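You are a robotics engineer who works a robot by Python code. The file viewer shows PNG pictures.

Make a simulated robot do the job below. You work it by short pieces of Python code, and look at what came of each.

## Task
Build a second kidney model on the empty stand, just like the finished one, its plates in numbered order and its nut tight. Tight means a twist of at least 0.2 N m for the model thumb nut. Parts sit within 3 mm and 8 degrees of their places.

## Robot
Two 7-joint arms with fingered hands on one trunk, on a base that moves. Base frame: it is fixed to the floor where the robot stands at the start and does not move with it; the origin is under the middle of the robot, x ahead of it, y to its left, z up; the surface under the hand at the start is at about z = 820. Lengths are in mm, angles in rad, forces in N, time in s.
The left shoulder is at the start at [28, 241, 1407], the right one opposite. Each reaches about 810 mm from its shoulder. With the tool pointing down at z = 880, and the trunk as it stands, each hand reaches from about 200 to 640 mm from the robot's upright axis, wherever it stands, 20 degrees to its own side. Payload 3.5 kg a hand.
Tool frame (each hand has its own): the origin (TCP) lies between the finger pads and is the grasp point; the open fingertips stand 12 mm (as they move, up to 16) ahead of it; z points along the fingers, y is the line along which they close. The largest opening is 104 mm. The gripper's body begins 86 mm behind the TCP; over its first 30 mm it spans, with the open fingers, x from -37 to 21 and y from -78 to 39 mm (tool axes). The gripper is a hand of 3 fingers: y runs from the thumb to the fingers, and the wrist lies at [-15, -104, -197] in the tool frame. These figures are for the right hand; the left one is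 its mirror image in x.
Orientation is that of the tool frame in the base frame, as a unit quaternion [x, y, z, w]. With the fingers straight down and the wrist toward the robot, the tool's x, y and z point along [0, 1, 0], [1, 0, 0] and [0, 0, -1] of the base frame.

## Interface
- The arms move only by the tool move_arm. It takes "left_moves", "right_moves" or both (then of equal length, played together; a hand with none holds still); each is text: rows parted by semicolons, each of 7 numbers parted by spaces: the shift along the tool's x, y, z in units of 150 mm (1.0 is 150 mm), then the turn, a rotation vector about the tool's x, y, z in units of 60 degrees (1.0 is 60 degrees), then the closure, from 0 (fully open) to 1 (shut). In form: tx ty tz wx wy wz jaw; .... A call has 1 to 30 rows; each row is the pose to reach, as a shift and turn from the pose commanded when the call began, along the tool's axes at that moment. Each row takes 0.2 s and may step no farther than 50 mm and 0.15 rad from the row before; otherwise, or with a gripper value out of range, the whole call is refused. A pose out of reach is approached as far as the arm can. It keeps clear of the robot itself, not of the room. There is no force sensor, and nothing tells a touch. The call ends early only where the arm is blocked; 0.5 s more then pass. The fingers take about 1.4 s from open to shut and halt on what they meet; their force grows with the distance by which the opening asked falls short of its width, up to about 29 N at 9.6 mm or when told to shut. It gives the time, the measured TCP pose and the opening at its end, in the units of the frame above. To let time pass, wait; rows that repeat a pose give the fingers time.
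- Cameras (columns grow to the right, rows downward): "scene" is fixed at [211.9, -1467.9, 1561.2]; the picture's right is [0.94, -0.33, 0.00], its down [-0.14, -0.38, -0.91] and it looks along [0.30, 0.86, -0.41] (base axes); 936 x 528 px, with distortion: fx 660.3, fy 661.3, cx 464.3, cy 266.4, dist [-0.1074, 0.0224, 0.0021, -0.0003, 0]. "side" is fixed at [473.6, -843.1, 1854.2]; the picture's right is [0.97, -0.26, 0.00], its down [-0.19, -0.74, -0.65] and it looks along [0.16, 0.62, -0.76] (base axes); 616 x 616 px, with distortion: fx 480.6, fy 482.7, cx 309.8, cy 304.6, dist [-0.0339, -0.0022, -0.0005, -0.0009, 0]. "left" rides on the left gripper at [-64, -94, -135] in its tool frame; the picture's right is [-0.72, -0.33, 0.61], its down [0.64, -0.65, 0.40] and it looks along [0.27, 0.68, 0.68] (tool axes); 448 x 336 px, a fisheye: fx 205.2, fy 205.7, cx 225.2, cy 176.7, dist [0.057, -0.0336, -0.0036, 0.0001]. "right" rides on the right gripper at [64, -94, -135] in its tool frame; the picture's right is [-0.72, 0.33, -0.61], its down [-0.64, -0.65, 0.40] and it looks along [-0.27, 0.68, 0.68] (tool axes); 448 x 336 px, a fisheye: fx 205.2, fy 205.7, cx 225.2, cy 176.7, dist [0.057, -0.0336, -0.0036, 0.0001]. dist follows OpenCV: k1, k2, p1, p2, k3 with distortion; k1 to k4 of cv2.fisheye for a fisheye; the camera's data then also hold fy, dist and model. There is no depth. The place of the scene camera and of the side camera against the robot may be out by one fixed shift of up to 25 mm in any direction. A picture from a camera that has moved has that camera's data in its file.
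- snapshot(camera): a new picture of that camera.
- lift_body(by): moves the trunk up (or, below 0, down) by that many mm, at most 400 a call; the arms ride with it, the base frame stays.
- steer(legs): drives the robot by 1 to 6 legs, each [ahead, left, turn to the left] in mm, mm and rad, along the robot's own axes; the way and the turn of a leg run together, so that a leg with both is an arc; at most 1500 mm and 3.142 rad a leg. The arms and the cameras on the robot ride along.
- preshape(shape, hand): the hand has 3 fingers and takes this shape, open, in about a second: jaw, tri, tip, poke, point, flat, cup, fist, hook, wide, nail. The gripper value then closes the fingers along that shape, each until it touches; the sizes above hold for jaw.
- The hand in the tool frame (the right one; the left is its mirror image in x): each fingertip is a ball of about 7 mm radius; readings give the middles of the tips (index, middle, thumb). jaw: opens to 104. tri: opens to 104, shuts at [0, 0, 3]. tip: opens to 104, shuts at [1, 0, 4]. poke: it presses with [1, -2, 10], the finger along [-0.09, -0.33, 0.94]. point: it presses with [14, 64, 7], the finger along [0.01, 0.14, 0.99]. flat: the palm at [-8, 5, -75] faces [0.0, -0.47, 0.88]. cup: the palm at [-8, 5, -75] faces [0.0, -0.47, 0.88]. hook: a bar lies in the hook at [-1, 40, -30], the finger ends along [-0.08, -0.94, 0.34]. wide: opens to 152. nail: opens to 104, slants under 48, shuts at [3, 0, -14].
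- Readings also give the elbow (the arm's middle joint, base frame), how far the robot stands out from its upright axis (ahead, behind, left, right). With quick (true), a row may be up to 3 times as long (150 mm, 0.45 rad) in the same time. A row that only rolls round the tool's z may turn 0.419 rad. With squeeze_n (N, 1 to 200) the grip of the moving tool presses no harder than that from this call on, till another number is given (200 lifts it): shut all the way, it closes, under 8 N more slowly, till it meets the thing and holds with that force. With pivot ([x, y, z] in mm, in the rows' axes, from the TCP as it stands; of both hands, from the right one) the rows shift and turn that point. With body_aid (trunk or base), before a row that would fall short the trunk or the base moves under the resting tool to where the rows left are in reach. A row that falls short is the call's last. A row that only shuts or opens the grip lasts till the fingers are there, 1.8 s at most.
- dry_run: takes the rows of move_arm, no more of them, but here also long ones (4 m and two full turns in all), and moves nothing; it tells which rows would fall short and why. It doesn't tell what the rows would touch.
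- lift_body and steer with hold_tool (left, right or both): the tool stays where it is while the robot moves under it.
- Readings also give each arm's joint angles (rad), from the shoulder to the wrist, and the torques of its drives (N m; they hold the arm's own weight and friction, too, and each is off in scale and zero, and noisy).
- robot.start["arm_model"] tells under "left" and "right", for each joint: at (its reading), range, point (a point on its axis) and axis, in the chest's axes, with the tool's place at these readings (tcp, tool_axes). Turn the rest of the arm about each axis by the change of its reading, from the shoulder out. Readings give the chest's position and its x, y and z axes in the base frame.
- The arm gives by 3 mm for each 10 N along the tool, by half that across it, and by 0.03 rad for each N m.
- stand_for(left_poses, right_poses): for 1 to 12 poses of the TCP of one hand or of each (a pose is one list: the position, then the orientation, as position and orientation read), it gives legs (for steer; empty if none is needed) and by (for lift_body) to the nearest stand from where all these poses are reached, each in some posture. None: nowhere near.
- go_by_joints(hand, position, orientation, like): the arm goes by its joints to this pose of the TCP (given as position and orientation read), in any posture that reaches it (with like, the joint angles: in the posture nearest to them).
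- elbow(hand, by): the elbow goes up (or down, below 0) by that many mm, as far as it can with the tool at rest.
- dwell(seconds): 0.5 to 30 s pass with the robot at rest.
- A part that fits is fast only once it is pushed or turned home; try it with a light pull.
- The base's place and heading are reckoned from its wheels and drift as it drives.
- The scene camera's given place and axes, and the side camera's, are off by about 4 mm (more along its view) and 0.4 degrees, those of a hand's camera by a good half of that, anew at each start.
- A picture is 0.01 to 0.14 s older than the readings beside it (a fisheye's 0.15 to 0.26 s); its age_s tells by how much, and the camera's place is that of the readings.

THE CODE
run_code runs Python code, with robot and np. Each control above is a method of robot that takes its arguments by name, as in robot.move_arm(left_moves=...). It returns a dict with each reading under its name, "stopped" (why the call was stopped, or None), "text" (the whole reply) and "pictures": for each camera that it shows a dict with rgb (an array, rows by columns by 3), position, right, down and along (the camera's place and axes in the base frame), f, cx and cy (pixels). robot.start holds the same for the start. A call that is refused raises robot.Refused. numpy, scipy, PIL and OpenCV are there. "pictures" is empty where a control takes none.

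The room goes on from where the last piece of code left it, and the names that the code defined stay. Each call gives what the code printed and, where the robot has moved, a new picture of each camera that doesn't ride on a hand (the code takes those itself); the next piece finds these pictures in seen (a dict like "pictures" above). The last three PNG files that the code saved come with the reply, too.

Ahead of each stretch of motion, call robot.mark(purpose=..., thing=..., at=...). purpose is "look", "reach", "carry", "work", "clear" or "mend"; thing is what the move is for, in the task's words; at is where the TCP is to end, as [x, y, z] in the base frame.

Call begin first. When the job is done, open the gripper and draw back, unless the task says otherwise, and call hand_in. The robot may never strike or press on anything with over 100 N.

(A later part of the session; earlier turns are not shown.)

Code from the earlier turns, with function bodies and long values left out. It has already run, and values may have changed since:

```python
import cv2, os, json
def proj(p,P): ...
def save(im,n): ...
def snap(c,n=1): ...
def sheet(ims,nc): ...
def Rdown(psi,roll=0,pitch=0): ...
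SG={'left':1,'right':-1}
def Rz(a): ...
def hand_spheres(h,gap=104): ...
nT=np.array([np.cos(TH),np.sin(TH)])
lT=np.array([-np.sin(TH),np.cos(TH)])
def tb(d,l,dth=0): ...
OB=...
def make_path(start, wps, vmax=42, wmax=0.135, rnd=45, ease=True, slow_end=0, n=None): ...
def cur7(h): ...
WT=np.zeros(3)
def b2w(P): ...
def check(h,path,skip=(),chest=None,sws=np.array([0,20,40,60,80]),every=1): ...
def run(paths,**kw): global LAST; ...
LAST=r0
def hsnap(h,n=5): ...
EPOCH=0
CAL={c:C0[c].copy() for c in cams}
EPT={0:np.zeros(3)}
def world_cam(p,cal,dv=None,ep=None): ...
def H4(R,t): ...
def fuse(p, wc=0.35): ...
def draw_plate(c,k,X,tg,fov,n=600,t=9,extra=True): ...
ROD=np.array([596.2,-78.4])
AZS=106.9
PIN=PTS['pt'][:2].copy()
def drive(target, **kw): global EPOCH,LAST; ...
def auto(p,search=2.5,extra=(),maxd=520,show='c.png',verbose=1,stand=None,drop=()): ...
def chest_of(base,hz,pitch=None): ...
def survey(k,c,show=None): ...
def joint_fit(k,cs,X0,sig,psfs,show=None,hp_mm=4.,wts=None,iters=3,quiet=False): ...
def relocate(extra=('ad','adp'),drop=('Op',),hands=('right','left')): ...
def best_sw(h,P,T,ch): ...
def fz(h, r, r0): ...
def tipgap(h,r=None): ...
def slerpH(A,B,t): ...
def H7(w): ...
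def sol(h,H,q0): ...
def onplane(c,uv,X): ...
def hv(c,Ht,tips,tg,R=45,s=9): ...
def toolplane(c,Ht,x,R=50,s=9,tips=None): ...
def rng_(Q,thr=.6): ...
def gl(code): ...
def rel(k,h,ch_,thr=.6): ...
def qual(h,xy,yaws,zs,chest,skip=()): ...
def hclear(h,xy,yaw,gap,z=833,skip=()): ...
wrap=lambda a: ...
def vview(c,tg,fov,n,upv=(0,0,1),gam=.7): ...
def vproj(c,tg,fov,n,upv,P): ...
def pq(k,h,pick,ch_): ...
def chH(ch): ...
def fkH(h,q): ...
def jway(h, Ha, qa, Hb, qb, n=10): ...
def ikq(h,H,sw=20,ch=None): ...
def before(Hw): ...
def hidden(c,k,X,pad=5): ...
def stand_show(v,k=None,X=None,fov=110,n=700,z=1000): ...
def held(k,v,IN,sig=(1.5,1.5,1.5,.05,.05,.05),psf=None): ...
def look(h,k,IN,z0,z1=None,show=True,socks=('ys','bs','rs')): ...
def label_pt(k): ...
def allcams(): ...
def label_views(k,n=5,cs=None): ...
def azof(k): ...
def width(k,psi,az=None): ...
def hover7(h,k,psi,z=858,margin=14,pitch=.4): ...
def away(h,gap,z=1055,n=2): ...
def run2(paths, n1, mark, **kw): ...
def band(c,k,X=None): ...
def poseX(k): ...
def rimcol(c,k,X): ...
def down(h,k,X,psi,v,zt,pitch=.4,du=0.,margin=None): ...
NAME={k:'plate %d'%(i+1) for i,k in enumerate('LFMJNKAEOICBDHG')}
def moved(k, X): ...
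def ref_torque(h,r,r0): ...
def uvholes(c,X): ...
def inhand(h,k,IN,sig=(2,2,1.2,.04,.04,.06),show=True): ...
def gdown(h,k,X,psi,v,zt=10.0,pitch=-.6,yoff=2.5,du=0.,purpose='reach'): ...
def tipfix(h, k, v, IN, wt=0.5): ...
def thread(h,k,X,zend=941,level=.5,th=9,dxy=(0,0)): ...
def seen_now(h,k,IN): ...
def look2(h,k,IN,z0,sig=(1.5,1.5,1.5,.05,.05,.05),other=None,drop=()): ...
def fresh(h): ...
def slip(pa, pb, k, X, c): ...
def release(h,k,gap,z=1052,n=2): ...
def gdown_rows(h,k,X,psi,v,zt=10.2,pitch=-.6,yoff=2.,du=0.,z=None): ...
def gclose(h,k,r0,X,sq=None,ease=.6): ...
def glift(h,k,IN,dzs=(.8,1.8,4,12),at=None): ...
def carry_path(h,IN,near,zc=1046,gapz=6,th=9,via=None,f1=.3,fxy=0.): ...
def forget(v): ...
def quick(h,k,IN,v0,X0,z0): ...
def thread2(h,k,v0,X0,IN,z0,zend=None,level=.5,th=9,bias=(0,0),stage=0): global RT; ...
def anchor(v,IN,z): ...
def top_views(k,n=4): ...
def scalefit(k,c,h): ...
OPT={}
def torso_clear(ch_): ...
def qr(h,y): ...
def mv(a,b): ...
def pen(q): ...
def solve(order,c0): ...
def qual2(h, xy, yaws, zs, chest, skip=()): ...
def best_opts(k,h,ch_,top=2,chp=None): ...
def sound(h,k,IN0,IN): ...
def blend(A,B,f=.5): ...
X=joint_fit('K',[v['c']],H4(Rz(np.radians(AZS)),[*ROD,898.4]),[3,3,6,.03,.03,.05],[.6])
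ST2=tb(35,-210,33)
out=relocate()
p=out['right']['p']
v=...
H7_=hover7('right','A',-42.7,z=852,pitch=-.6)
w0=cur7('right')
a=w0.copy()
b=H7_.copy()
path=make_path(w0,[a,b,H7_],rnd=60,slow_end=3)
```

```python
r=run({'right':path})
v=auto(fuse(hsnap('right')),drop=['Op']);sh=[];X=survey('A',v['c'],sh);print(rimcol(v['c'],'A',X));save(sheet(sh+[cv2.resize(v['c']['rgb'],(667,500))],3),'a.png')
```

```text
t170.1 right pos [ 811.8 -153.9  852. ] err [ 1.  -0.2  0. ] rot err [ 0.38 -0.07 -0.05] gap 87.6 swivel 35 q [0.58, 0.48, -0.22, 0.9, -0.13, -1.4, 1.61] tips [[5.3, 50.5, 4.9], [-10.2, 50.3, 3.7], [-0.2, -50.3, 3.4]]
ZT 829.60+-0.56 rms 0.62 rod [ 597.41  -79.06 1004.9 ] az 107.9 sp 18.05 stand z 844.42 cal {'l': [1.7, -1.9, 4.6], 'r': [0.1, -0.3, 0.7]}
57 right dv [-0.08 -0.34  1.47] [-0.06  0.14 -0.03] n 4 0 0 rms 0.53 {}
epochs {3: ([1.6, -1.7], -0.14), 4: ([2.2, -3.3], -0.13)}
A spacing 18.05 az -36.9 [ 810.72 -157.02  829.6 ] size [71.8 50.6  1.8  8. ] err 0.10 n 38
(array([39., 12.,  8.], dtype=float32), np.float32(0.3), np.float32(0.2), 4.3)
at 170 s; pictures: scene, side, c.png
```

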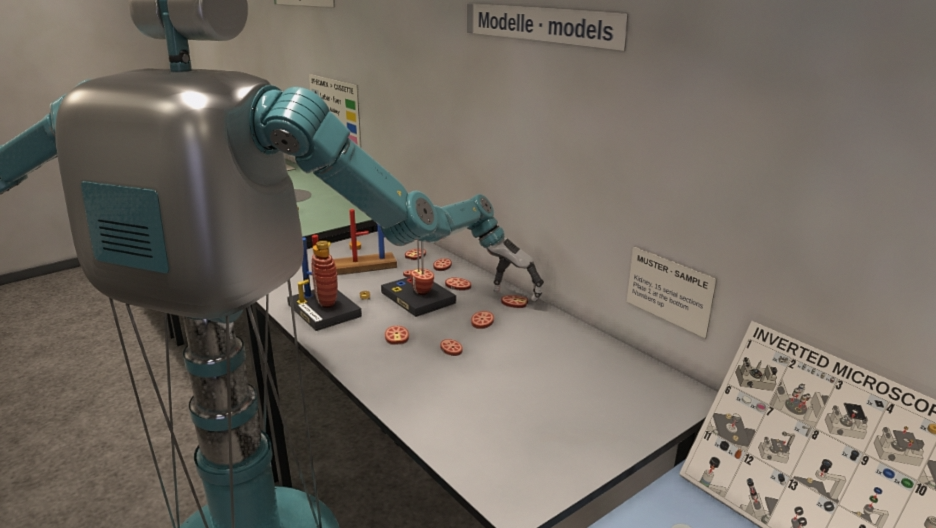

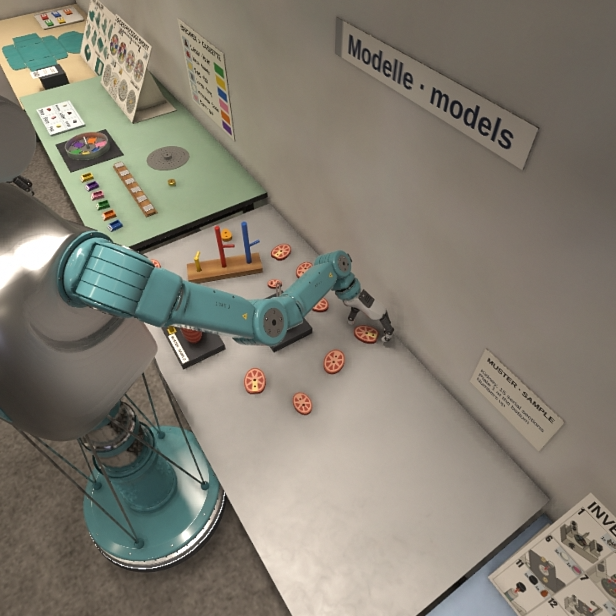

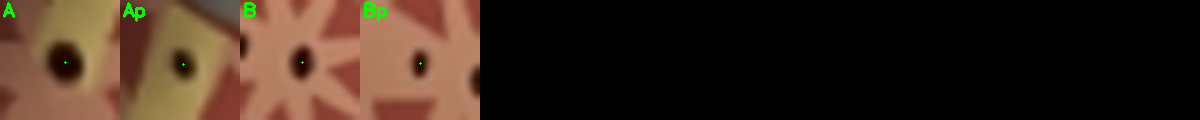

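```python
c=v['c'];save(sheet([sh[0],vview(c,X[:3,3]-[0,0,4],90,500,gam=.55),cv2.resize(c['rgb'],(500,500))],3),'a.png')
```

```text
at 170 s; pictures: a.png
```

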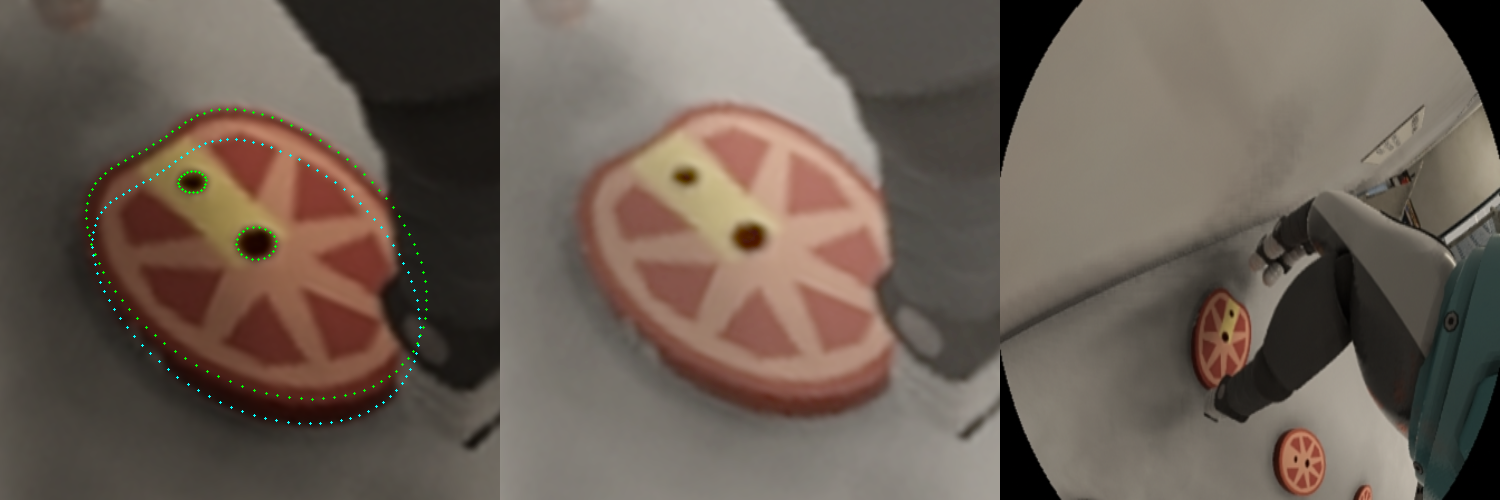

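```python
print(SG)
for psi in(-37,-39,-41,-43):
    rows=gdown_rows('right','A',X,psi,v,zt=10.7);w=rows[-1];P=b2w(w[:3])
    hs=hand_spheres('right',104*(1-w[6]));Q=P+hs[:,:3]@Rdown(w[3]).T;dd=Q[:,:2]@nT[:2]+hs[:,3];i=np.argsort(-dd)[:3]
    print(psi,w.round(1),hclear('right',P[:2],w[3],104*(1-w[6])),[(hs[j].round(0).tolist(),round(dd[j],1)) for j in i])
# wall foot from this view
c=v['c'];save(cv2.resize(c['rgb'],None,fx=3,fy=3,interpolation=cv2.INTER_CUBIC),'b.png')
im=cv2.resize((255*(c['rgb']/255.)**.6).astype(np.uint8),None,fx=3,fy=3,interpolation=cv2.INTER_CUBIC)
for d,col in((774,(255,0,0)),(784,(0,255,0)),(794,(0,0,255))):
    for l in np.arange(-700,-100,12.):
        q=proj(c,np.r_[(d*nT+l*lT)[:2],820.6]);cv2.circle(im,(int(q[0]*3+1),int(q[1]*3+1)),1,col,-1)
save(im,'b.png')
```

```text
{'left': 1, 'right': -1}
-37 [ 809.4 -150.5  830.4  -34.9    0.    -0.6    0.2] (np.float64(8.968512108888945), 'wall') [([6.0, 57.0, -35.0, 12.0], np.float64(773.0)), ([6.0, 53.0, -15.0, 10.0], np.float64(768.6)), ([5.0, 48.0, -52.0, 13.0], np.float64(767.9))]
-39 [ 809.4 -150.6  830.4  -36.9    0.    -0.6    0.2] (np.float64(10.486322527239736), 'wall') [([6.0, 57.0, -35.0, 12.0], np.float64(771.5)), ([6.0, 53.0, -15.0, 10.0], np.float64(767.2)), ([5.0, 48.0, -52.0, 13.0], np.float64(766.6))]
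-41 [ 809.4 -150.7  830.4  -38.9    0.    -0.6    0.2] (np.float64(12.052425791240921), 'wall') [([6.0, 57.0, -35.0, 12.0], np.float64(769.9)), ([6.0, 53.0, -15.0, 10.0], np.float64(765.7)), ([5.0, 48.0, -52.0, 13.0], np.float64(765.3))]
-43 [ 809.4 -150.8  830.4  -40.9    0.    -0.6    0.2] (np.float64(13.664913845305023), 'wall') [([6.0, 57.0, -35.0, 12.0], np.float64(768.3)), ([6.0, 53.0, -15.0, 10.0], np.float64(764.2)), ([5.0, 48.0, -52.0, 13.0], np.float64(763.9))]
at 170 s; pictures: b.png
```

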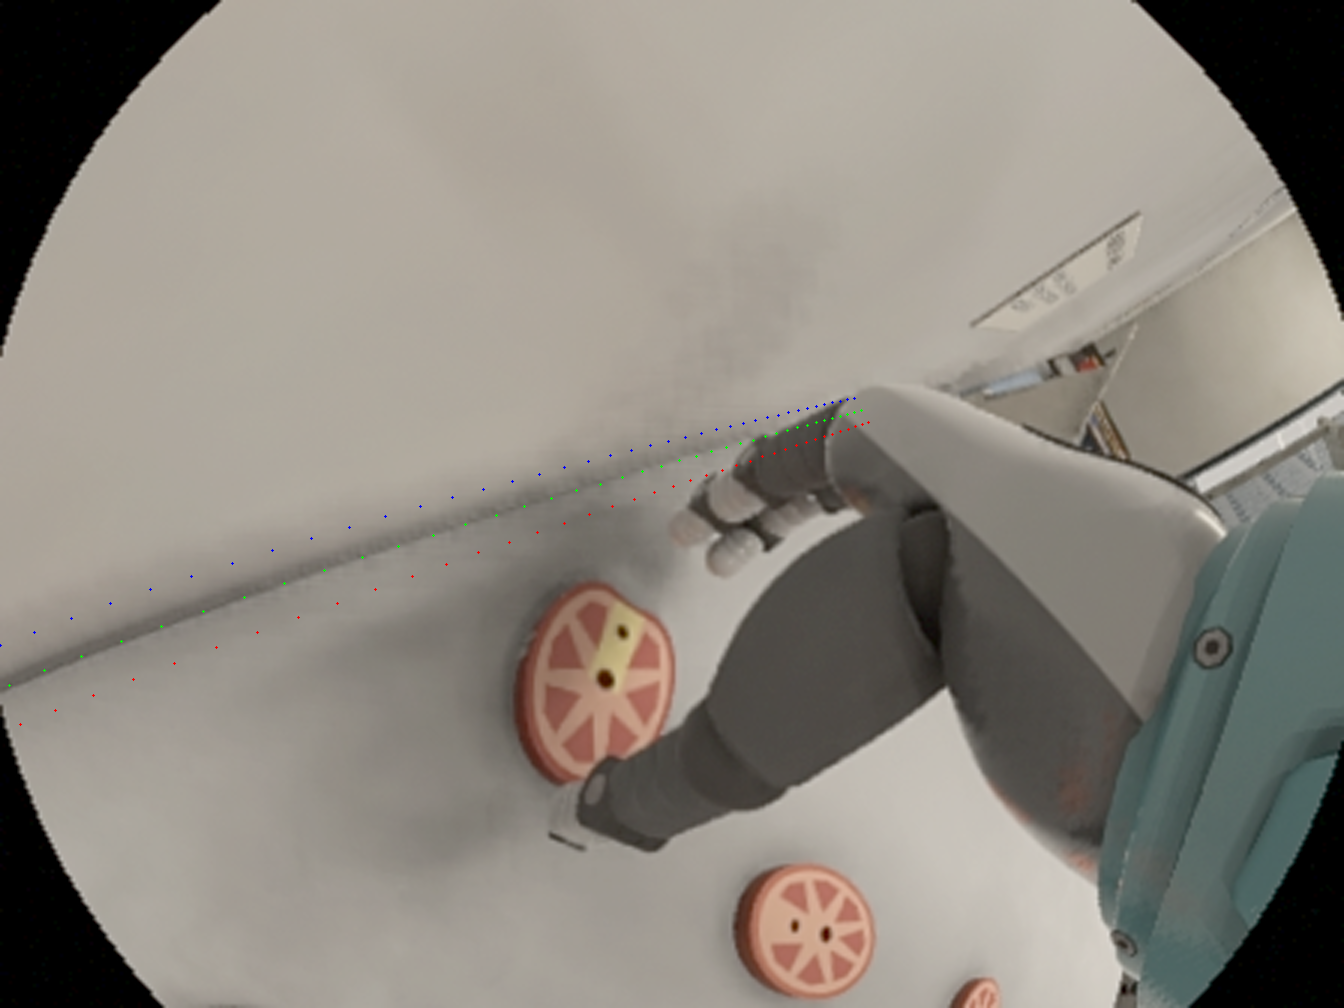

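```python
h='right';k='A';r0=LAST
rows=gdown_rows(h,k,X,-38,v,zt=11.0);robot.mark(purpose='reach',thing=NAME[k],at=[float(x) for x in rows[-1,:3]])
r=run({h:rows});print(rows[-1].round(1),'force',fz(h,r,r0))
p=fuse(hsnap(h));c=world_cam(p,CAL[h],None,EPT[EPOCH]);save(sheet([draw_plate(c,k,X,X[:3,3],120,700,extra=False),vview(c,X[:3,3],120,700)],2),'a.png')
```

```text
t171.3 right pos [ 809.5 -150.9  831.5] err [ 0.1 -0.3  0.8] rot err [ 0.41 -0.13 -0.39] gap 87.7 swivel 36 q [0.55, 0.48, -0.24, 0.88, -0.13, -1.29, 1.56] tips [[5.3, 50.5, 4.9], [-10.2, 50.3, 3.7], [-0.2, -50.3, 3.4]]
[ 809.4 -150.6  830.7  -35.9    0.    -0.6    0.2] force [-1.2 -0.1  3.3]
at 171 s; pictures: scene, side, a.png
```

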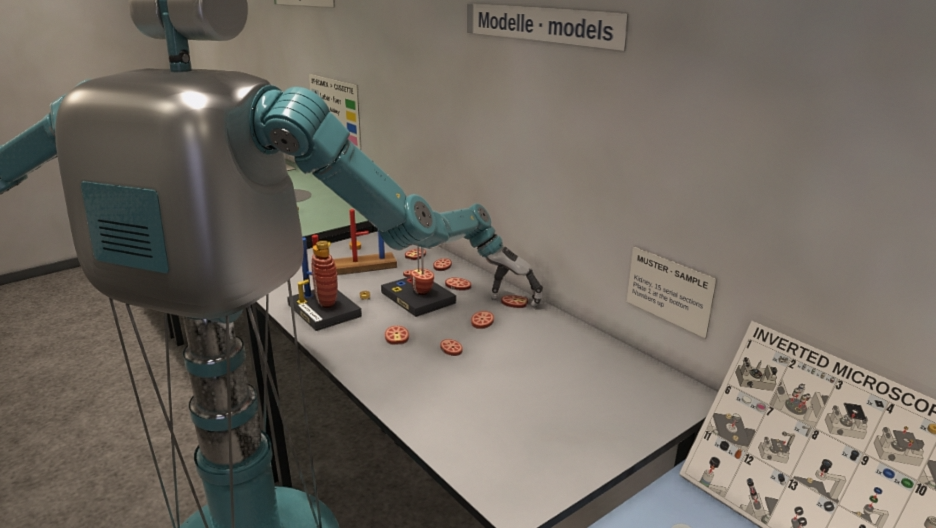

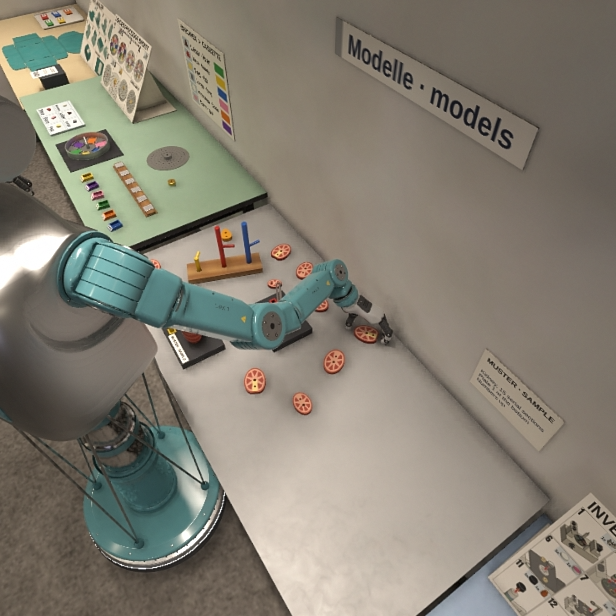

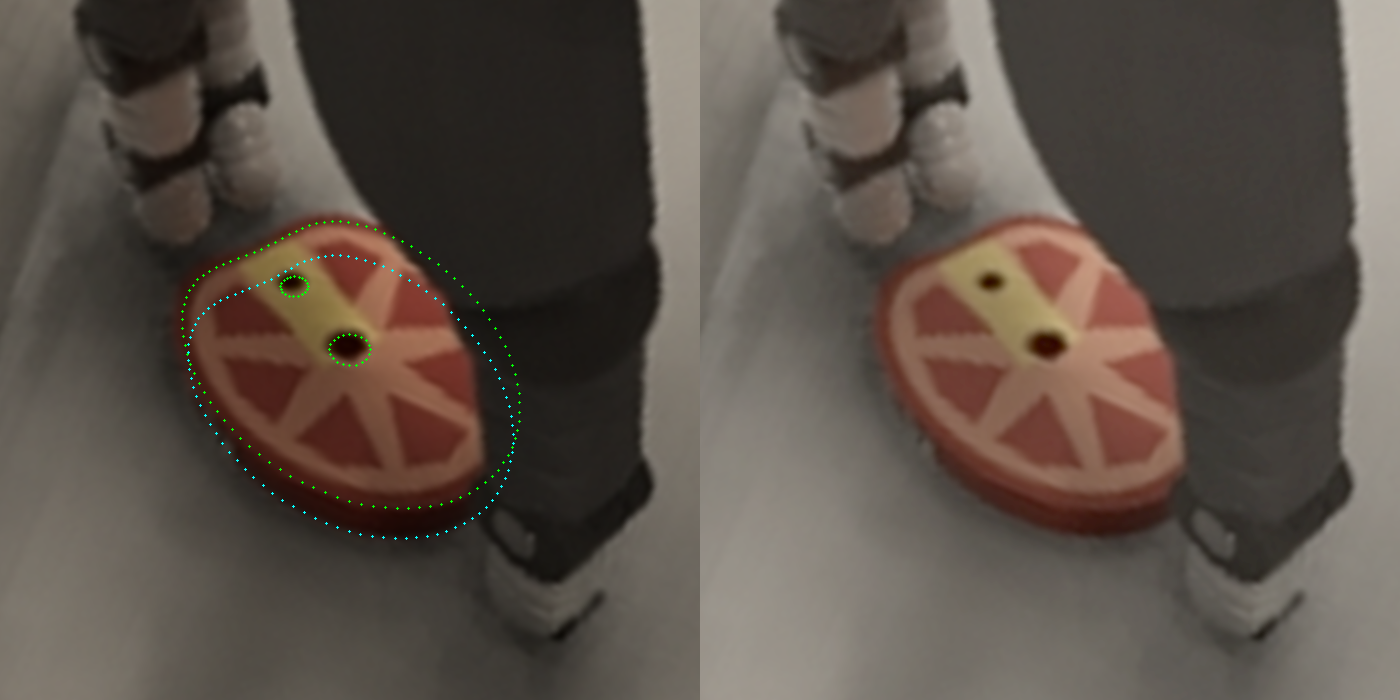

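```python
IN0=gclose(h,k,r0,X,None,0.2)
```

```text
t172.2 right pos [ 809.3 -150.5  831.6] err [-0.1  0.1  0.7] rot err [ 0.41 -0.13 -0.39] gap 69.5 swivel 36 q [0.55, 0.48, -0.24, 0.88, -0.12, -1.29, 1.56] tips [[5.7, 40.0, 4.4], [-10.6, 39.9, 4.2], [-0.6, -43.8, 3.1]]
force [0.4 0.8 1.7] tip gap 69.8 fresh 70.2 length 63.81692111634812 width 50.59988093250065
shift [0.28 0.05 2.69] +- [0.12 0.07 0.16] turn [0.   0.   0.24] +- [0.   0.   0.08] rms [(2077, 0.37)]
in hand [-1.3   0.61 -0.28] yaw -0.7 tilt [0.  0.6] | tips from rim [9.2, 9.3, 10.2] above top [-4.3 -4.1 -3.8] holes px [[219.25, 216.85], [226.09, 201.62]]
at 172 s; pictures: scene, side, a.png
```

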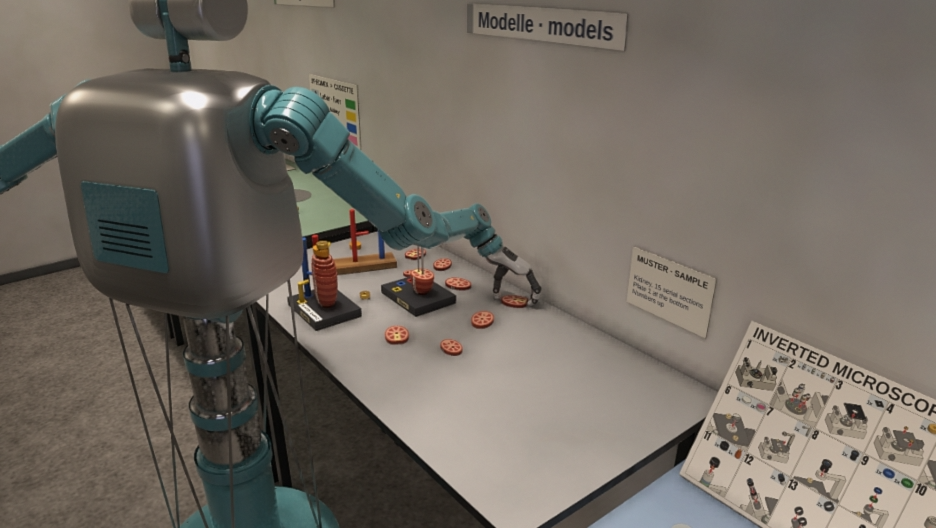

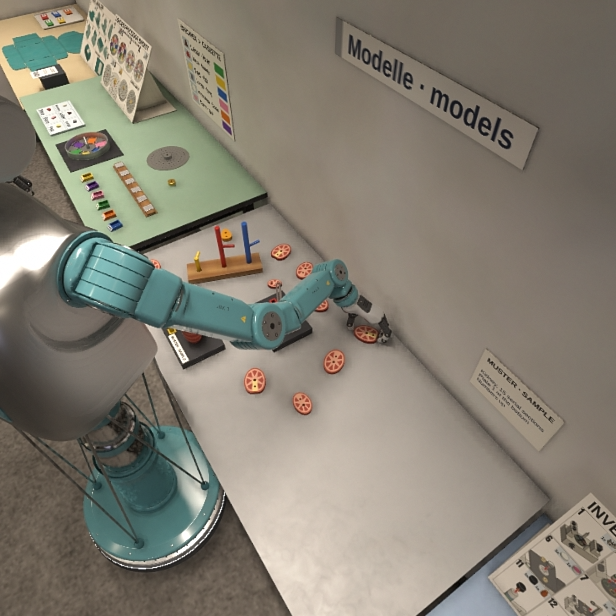

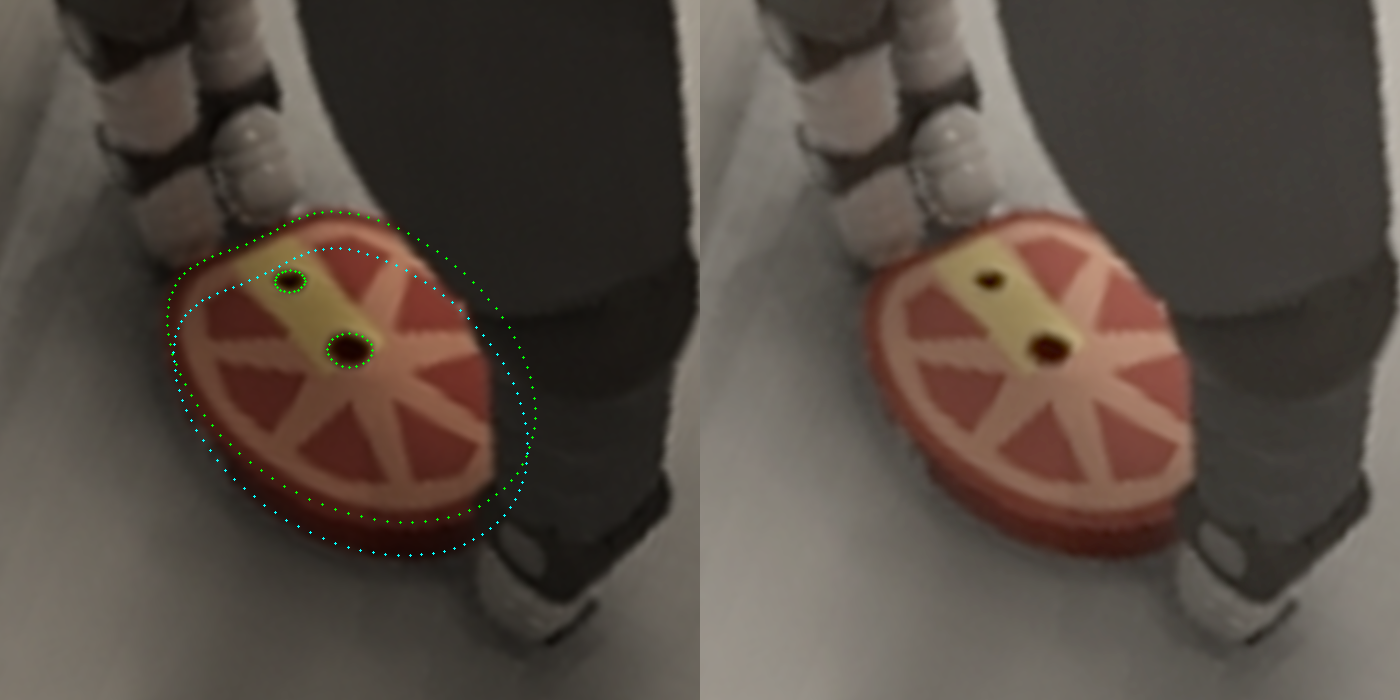

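```python
w=cur7(h);r=run({h:np.array([w+np.r_[0,0,d,0,0,0,0] for d in(.5,.9,1.0)])});print(fz(h,r,r0),tipgap(h),fresh(h)[1])
IN0=inhand(h,k,IN0,(3,3,1,.02,.02,.06))
```

```text
t173.1 right pos [ 811.2 -150.8  832.2] err [ 1.8 -0.2  0.3] rot err [ 0.41 -0.13 -0.39] gap 61.7 swivel 36 q [0.55, 0.48, -0.24, 0.87, -0.13, -1.29, 1.56] tips [[6.0, 36.7, 4.7], [-10.5, 36.7, 4.0], [0.3, -40.6, 3.0]]
[0.1 0.1 1.4] 63.3 63.6
shift [-2.67  0.16  0.85] +- [0.22 0.14 0.31] turn [-0.18  0.33  0.66] +- [0.22 0.19 0.11] rms [(2083, 0.35)]
in hand [-1.1  -2.05 -1.16] yaw -0.0 tilt [0.2 0.9] | tips from rim [8.7, 8.7, 4.4] above top [-5.2 -4.6 -4.8] holes px [[218.62, 218.88], [225.35, 203.25]]
at 173 s; pictures: scene, side, a.png
```

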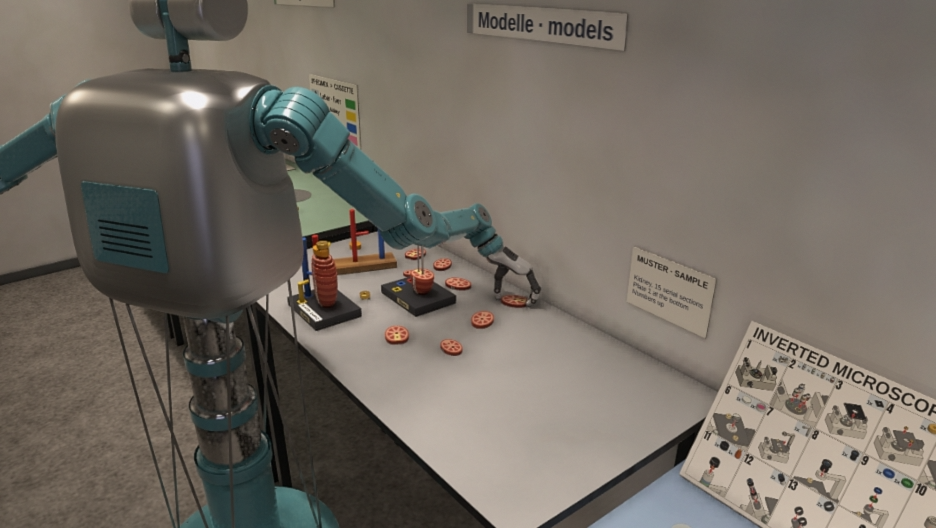

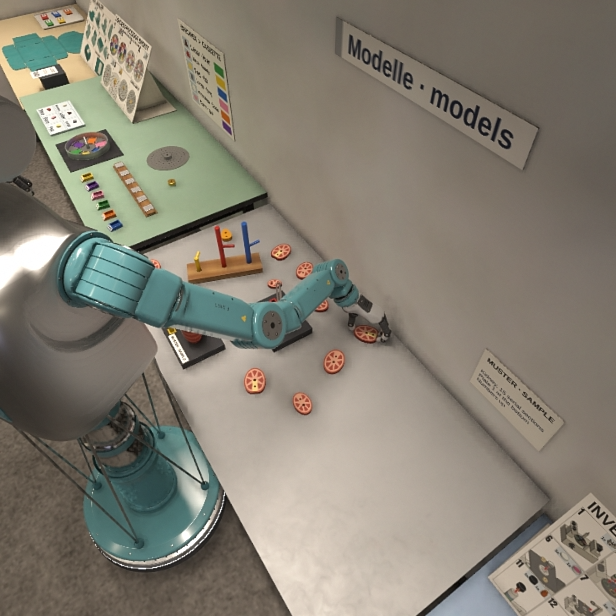

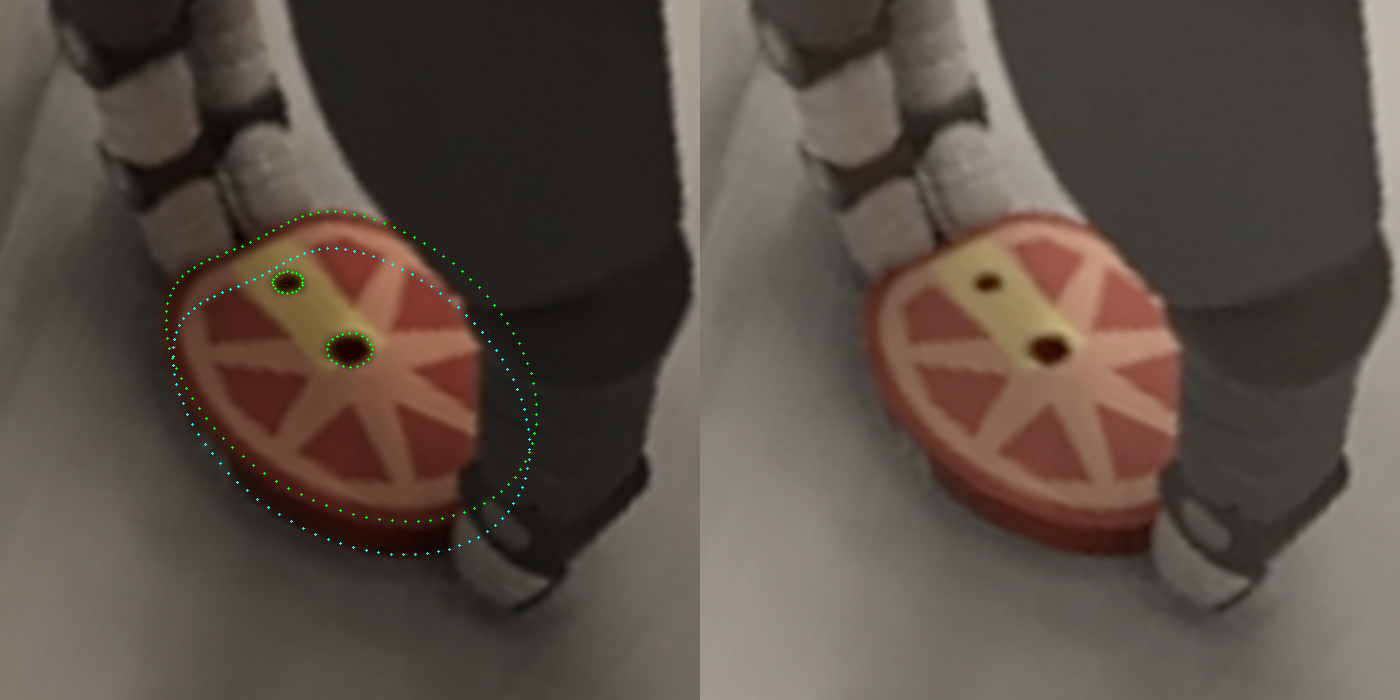

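```python
IN=glift(h,k,IN0,dzs=(.5,1.5,5,13));sound(h,k,IN0,IN)
```

```text
t174.4 right pos [ 811.7 -150.1  843.8] err [ 2.3  0.5 -1.1] rot err [ 0.51 -0.08 -0.23] gap 61.6 swivel 36 q [0.53, 0.5, -0.22, 0.96, -0.11, -1.34, 1.54] tips [[5.7, 34.8, 4.5], [-10.5, 36.7, 4.0], [0.3, -40.6, 3.0]]
tip gap 62.4
shift [ 0.04  0.24 -0.06] +- [0.23 0.15 0.32] turn [0.31 0.18 0.19] +- [0.22 0.19 0.11] rms [(2069, 0.36)]
in hand [-0.87 -2.01 -1.1 ] yaw 0.2 tilt [-0.1  1.1] | tips from rim [6.9, 8.6, 4.4] above top [-4.9 -4.3 -4.9] holes px [[218.39, 218.7], [225.04, 203.06]]
sound
at 174 s; pictures: scene, side, a.png
```

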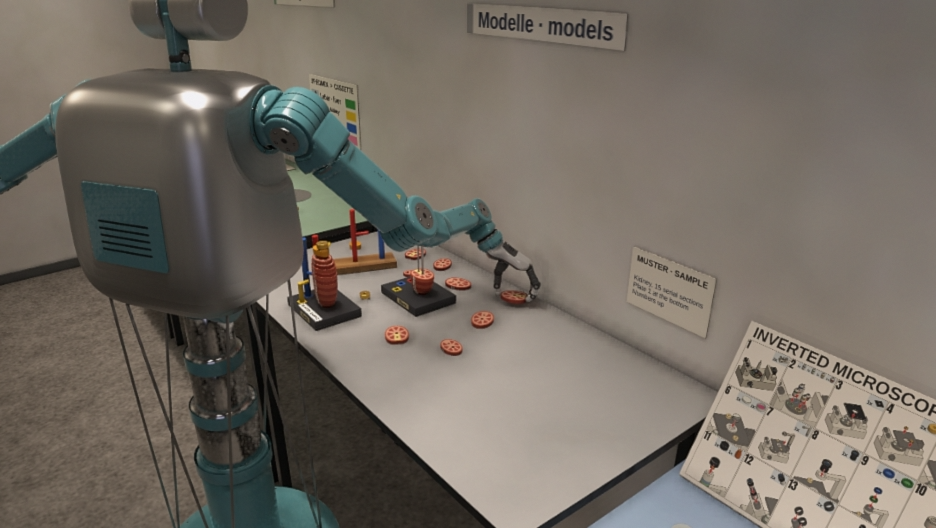

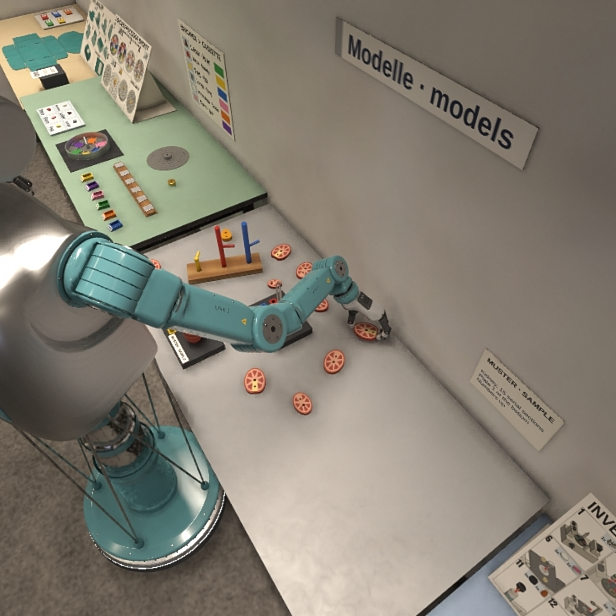

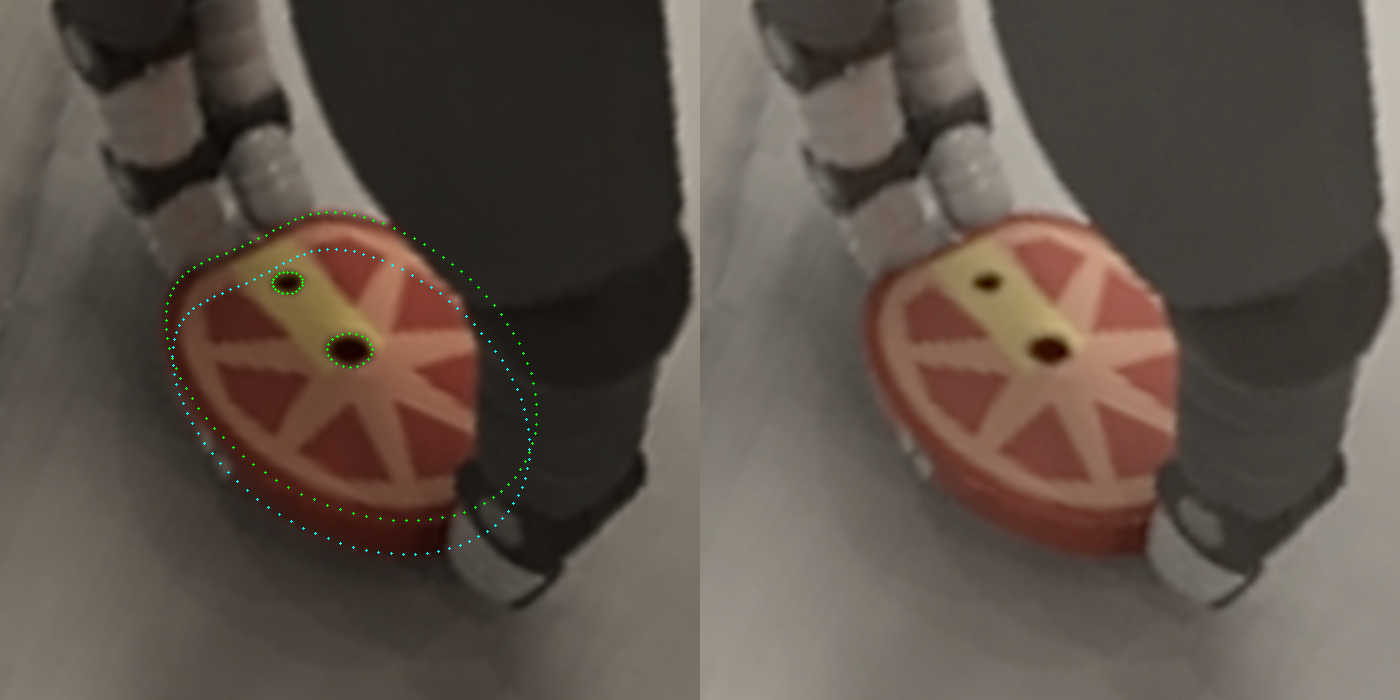

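```python
print(fresh(h))
path,tgt=carry_path(h,IN,105,fxy=.25,f1=.25);check(h,path,skip=('rod','pin'))
```

```text
(array([[  6.6,  35.4,   4.3],
       [-10.8,  36.9,   4.3],
       [  0.1, -40.1,   3.5]]), np.float64(62.3))
0 [805, -149, 861, -33] d527 hand 17 wall mar [0.61, 0.65, 0.62, 0.63, 0.69] arm [79, 85, 92, 100, 108] torso 230
1 [797, -146, 890, -28] d500 hand 20 wall mar [0.59, 0.58, 0.54, 0.56, 0.63] arm [96, 102, 111, 121, 130] torso 244
2 [787, -142, 930, -21] d467 hand 26 wall mar [0.57, 0.5, 0.47, 0.5, 0.58] arm [120, 130, 140, 151, 161] torso 260
3 [776, -139, 969, -14] d436 hand 32 wall mar [0.49, 0.42, 0.4, 0.45, 0.55] arm [128, 159, 171, 180, 174] torso 272
4 [765, -135, 1009, -6] d409 hand 38 wall mar [0.4, 0.34, 0.34, 0.41, 0.54] arm [129, 172, 196, 191, 186] torso 282
5 [754, -131, 1036, 1] d388 hand 46 wall mar [0.33, 0.29, 0.32, 0.41, 0.56] arm [132, 175, 206, 202, 197] torso 282
6 [743, -126, 1046, 9] d374 hand 55 wall mar [0.3, 0.29, 0.34, 0.45, 0.57] arm [133, 173, 212, 212, 207] torso 278
7 [731, -122, 1046, 16] d365 hand 64 wall mar [0.3, 0.31, 0.39, 0.52, 0.53] arm [135, 170, 210, 221, 216] torso 275
8 [720, -118, 1046, 24] d357 hand 73 wall mar [0.3, 0.34, 0.43, 0.49, 0.49] arm [136, 168, 208, 228, 223] torso 272
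9 [709, -114, 1046, 31] d352 hand 82 wall mar [0.28, 0.35, 0.47, 0.47, 0.47] arm [138, 166, 206, 233, 229] torso 271
10 [697, -110, 1046, 39] d348 hand 92 wall mar [0.27, 0.36, 0.45, 0.45, 0.45] arm [140, 165, 205, 237, 233] torso 266
11 [686, -106, 1046, 47] d346 hand 103 wall mar [0.24, 0.36, 0.44, 0.44, 0.44] arm [142, 164, 205, 239, 235] torso 255
12 [674, -102, 1046, 54] d345 hand 98 stack mar [0.21, 0.36, 0.44, 0.44, 0.44] arm [143, 164, 205, 240, 236] torso 247
13 [663, -98, 1046, 62] d346 hand 91 stack mar [0.18, 0.35, 0.45, 0.45, 0.45] arm [144, 164, 205, 240, 235] torso 241
14 [652, -94, 1046, 69] d349 hand 85 stack mar [0.14, 0.33, 0.46, 0.46, 0.46] arm [144, 165, 206, 238, 233] torso 238
15 [640, -90, 1046, 77] d352 hand 80 stack mar [0.1, 0.3, 0.47, 0.47, 0.47] arm [144, 166, 207, 235, 230] torso 236
16 [629, -85, 1046, 84] d356 hand 76 stack mar [0.06, 0.27, 0.49, 0.49, 0.49] arm [144, 167, 208, 231, 227] torso 236
17 [618, -81, 1046, 92] d360 hand 74 stack mar [0.01, 0.24, 0.5, 0.51, 0.51] arm [143, 169, 209, 226, 222] torso 237
18 [606, -77, 1046, 100] d365 hand 73 stack mar [-0.04, 0.2, 0.47, 0.53, 0.53] arm [141, 170, 210, 221, 217] torso 240
19 [597, -74, 1042, 106] d370 hand 69 stack mar [-0.07, 0.17, 0.45, 0.55, 0.55] arm [139, 171, 210, 217, 212] torso 243
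20 [594, -73, 1026, 108] d376 hand 53 stack mar [-0.04, 0.19, 0.46, 0.58, 0.58] arm [137, 167, 205, 216, 211] torso 245
21 [594, -73, 1022, 108] d378 hand 48 stack mar [-0.03, 0.2, 0.47, 0.58, 0.58] arm [136, 165, 203, 216, 212] torso 245
at 174 s; pictures: scene, side
```

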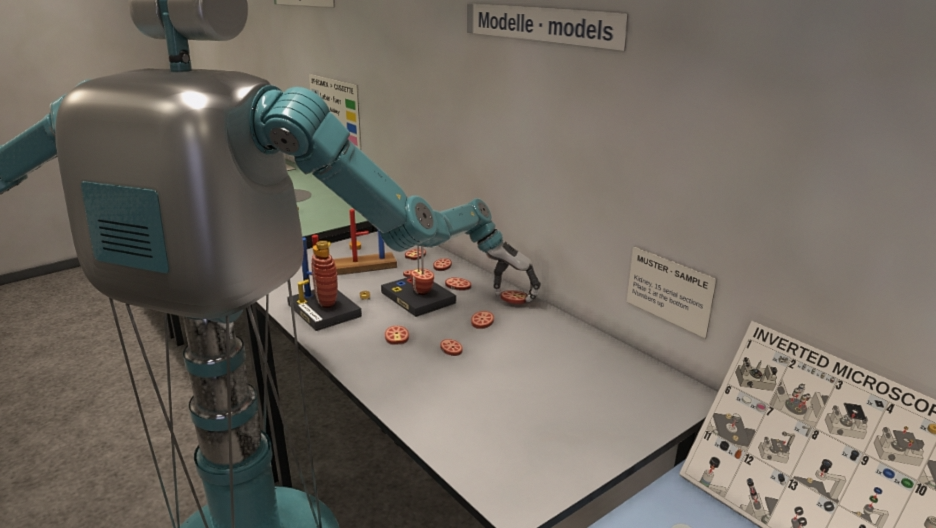

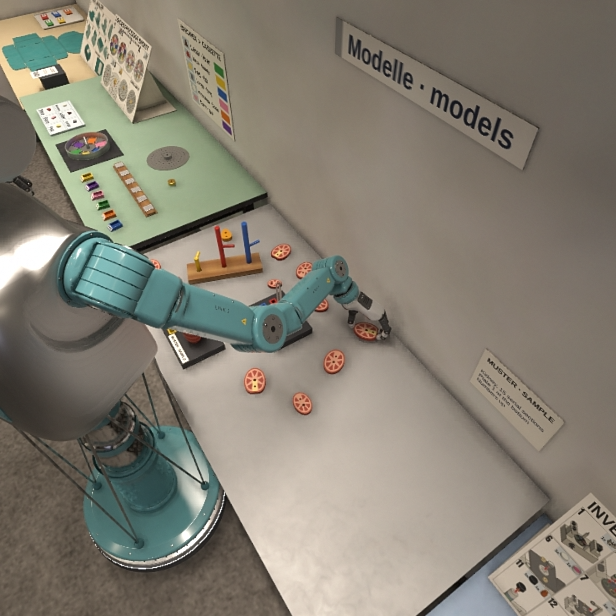

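```python
OB['stack']=((*OB['stack'][0][:2],850),(*OB['stack'][0][:2],925),37)
r=run({h:path});v,X,IN=look2(h,k,IN,905)
```

```text
t179.1 right pos [ 593.4  -72.9 1021.3] err [-0.5 -0.2 -0.2] rot err [ 0.55 -0.42 -0.13] gap 0.1 swivel 66 q [0.19, 1.06, -0.2, 1.94, 1.45, -1.15, -0.62] tips [[5.8, 3.1, 4.2], [-11.4, 3.3, 3.0], [-0.9, -5.5, 2.1]]
ZT 829.62+-0.56 rms 0.62 rod [ 597.43  -79.04 1004.91] az 107.9 sp 18.05 stand z 844.45 cal {'l': [1.7, -1.9, 4.6], 'r': [0.0, -0.3, 0.7]}
58 right dv [-0.05  0.14 -0.62] [ 0.03  0.01 -0.05] n 5 0 11 rms 0.45 {}
epochs {3: ([1.7, -1.7], -0.14), 4: ([2.3, -2.6], -0.18)}
shift [2.91 2.44 2.33] +- [1.08 0.51 1.22] turn [ 0.15 -2.91 -2.89] +- [2.71 2.7  2.55] rms [(59, 0.48)]
in hand [ 1.58  0.94 -3.38] tilt in hand [-0.2 -1.8] | hole - rod [-3.18  2.24] z top 1024.4 turn [ 3.1   0.81 -3.1 ] tool-cmd [ 0.04  0.08 -0.58]
mid hole - rod [-3.23  2.49] pin hole - pin [-2.34  2.93 25.38]
at 181 s; pictures: scene, side, b.png, a.png
```

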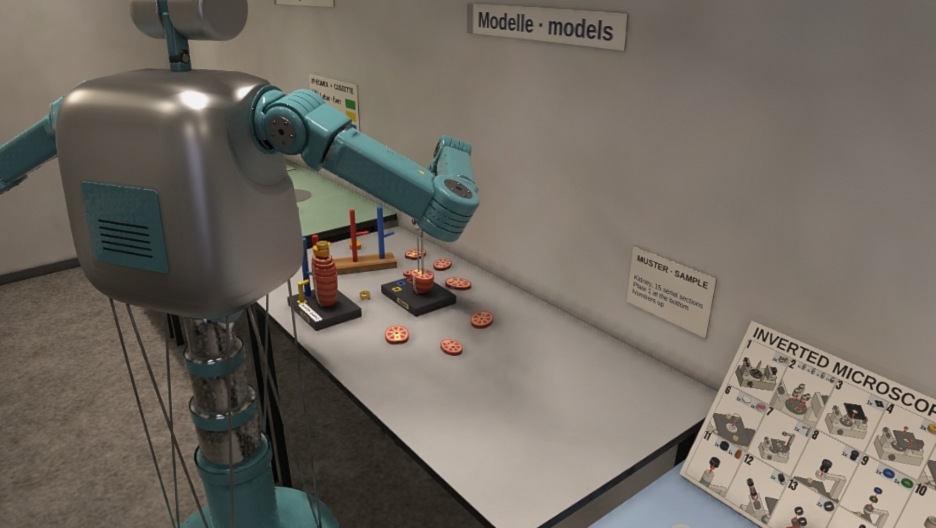

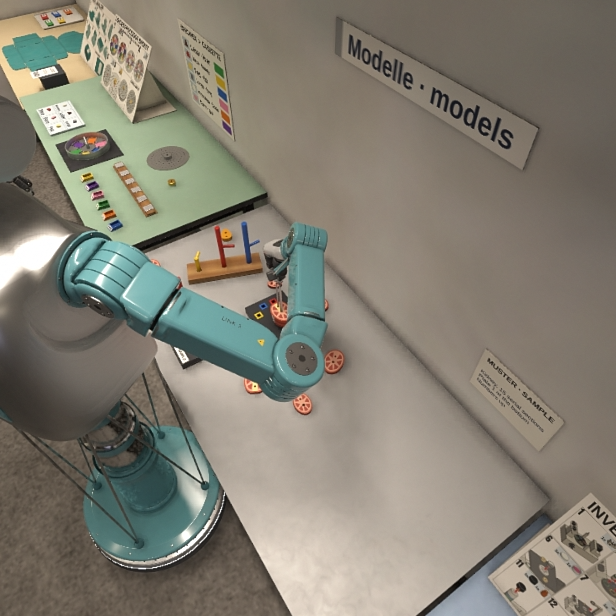

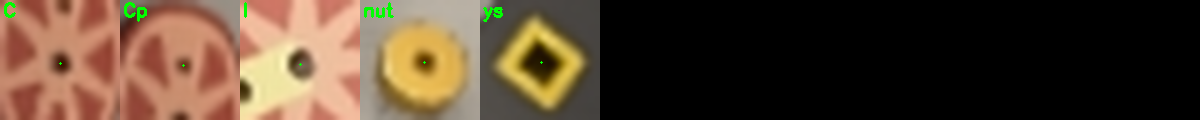

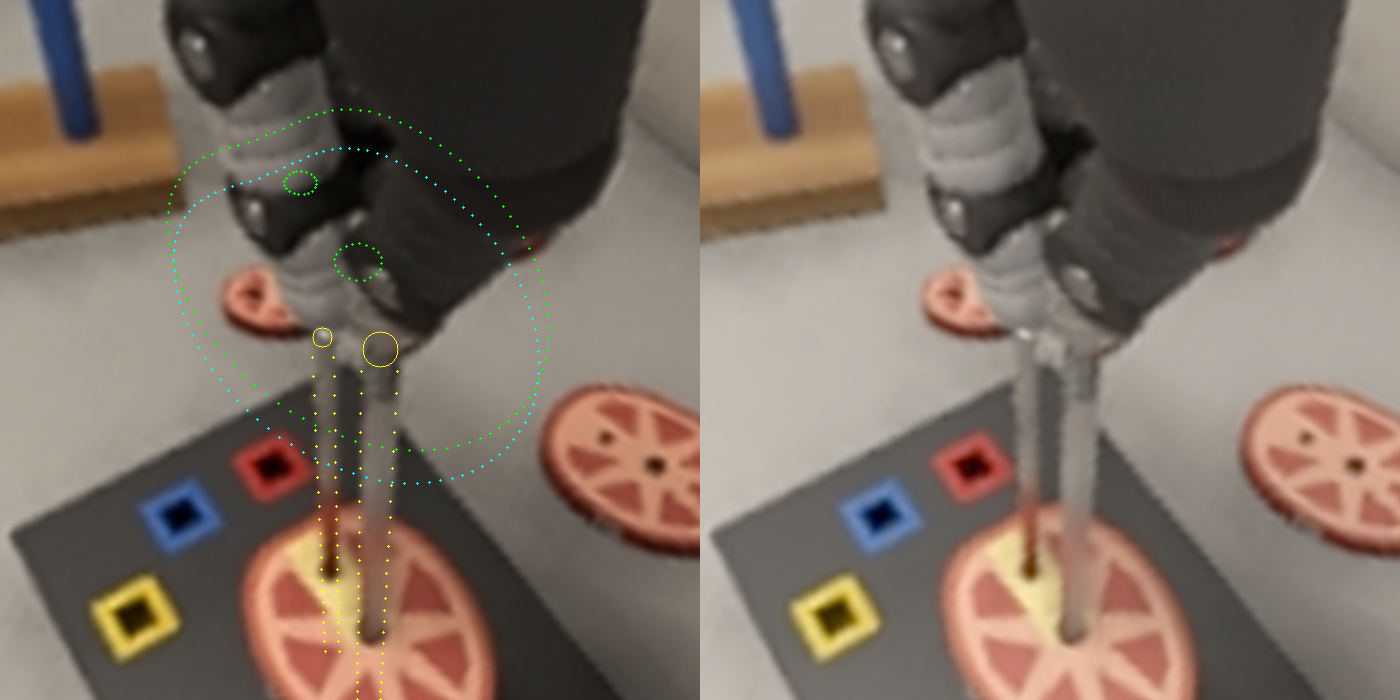

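```python
ps=snap('scene',5);pd=snap('side',5);pr=fuse(hsnap('right'));pl=fuse(hsnap('left'))
g_=lambda im,f:cv2.resize((255*(im/255.)**.7).astype(np.uint8),None,fx=f,fy=f,interpolation=cv2.INTER_CUBIC)
save(g_(ps['rgb'],1.7),'a.png');save(g_(pd['rgb'],2),'b.png');save(sheet([g_(pr['rgb'],2),g_(pl['rgb'],2)],2),'c.png')
print(robot.snapshot(camera='side')['text'][:300])
```

```text
taken
at 182 s; pictures: a.png, b.png, c.png
```

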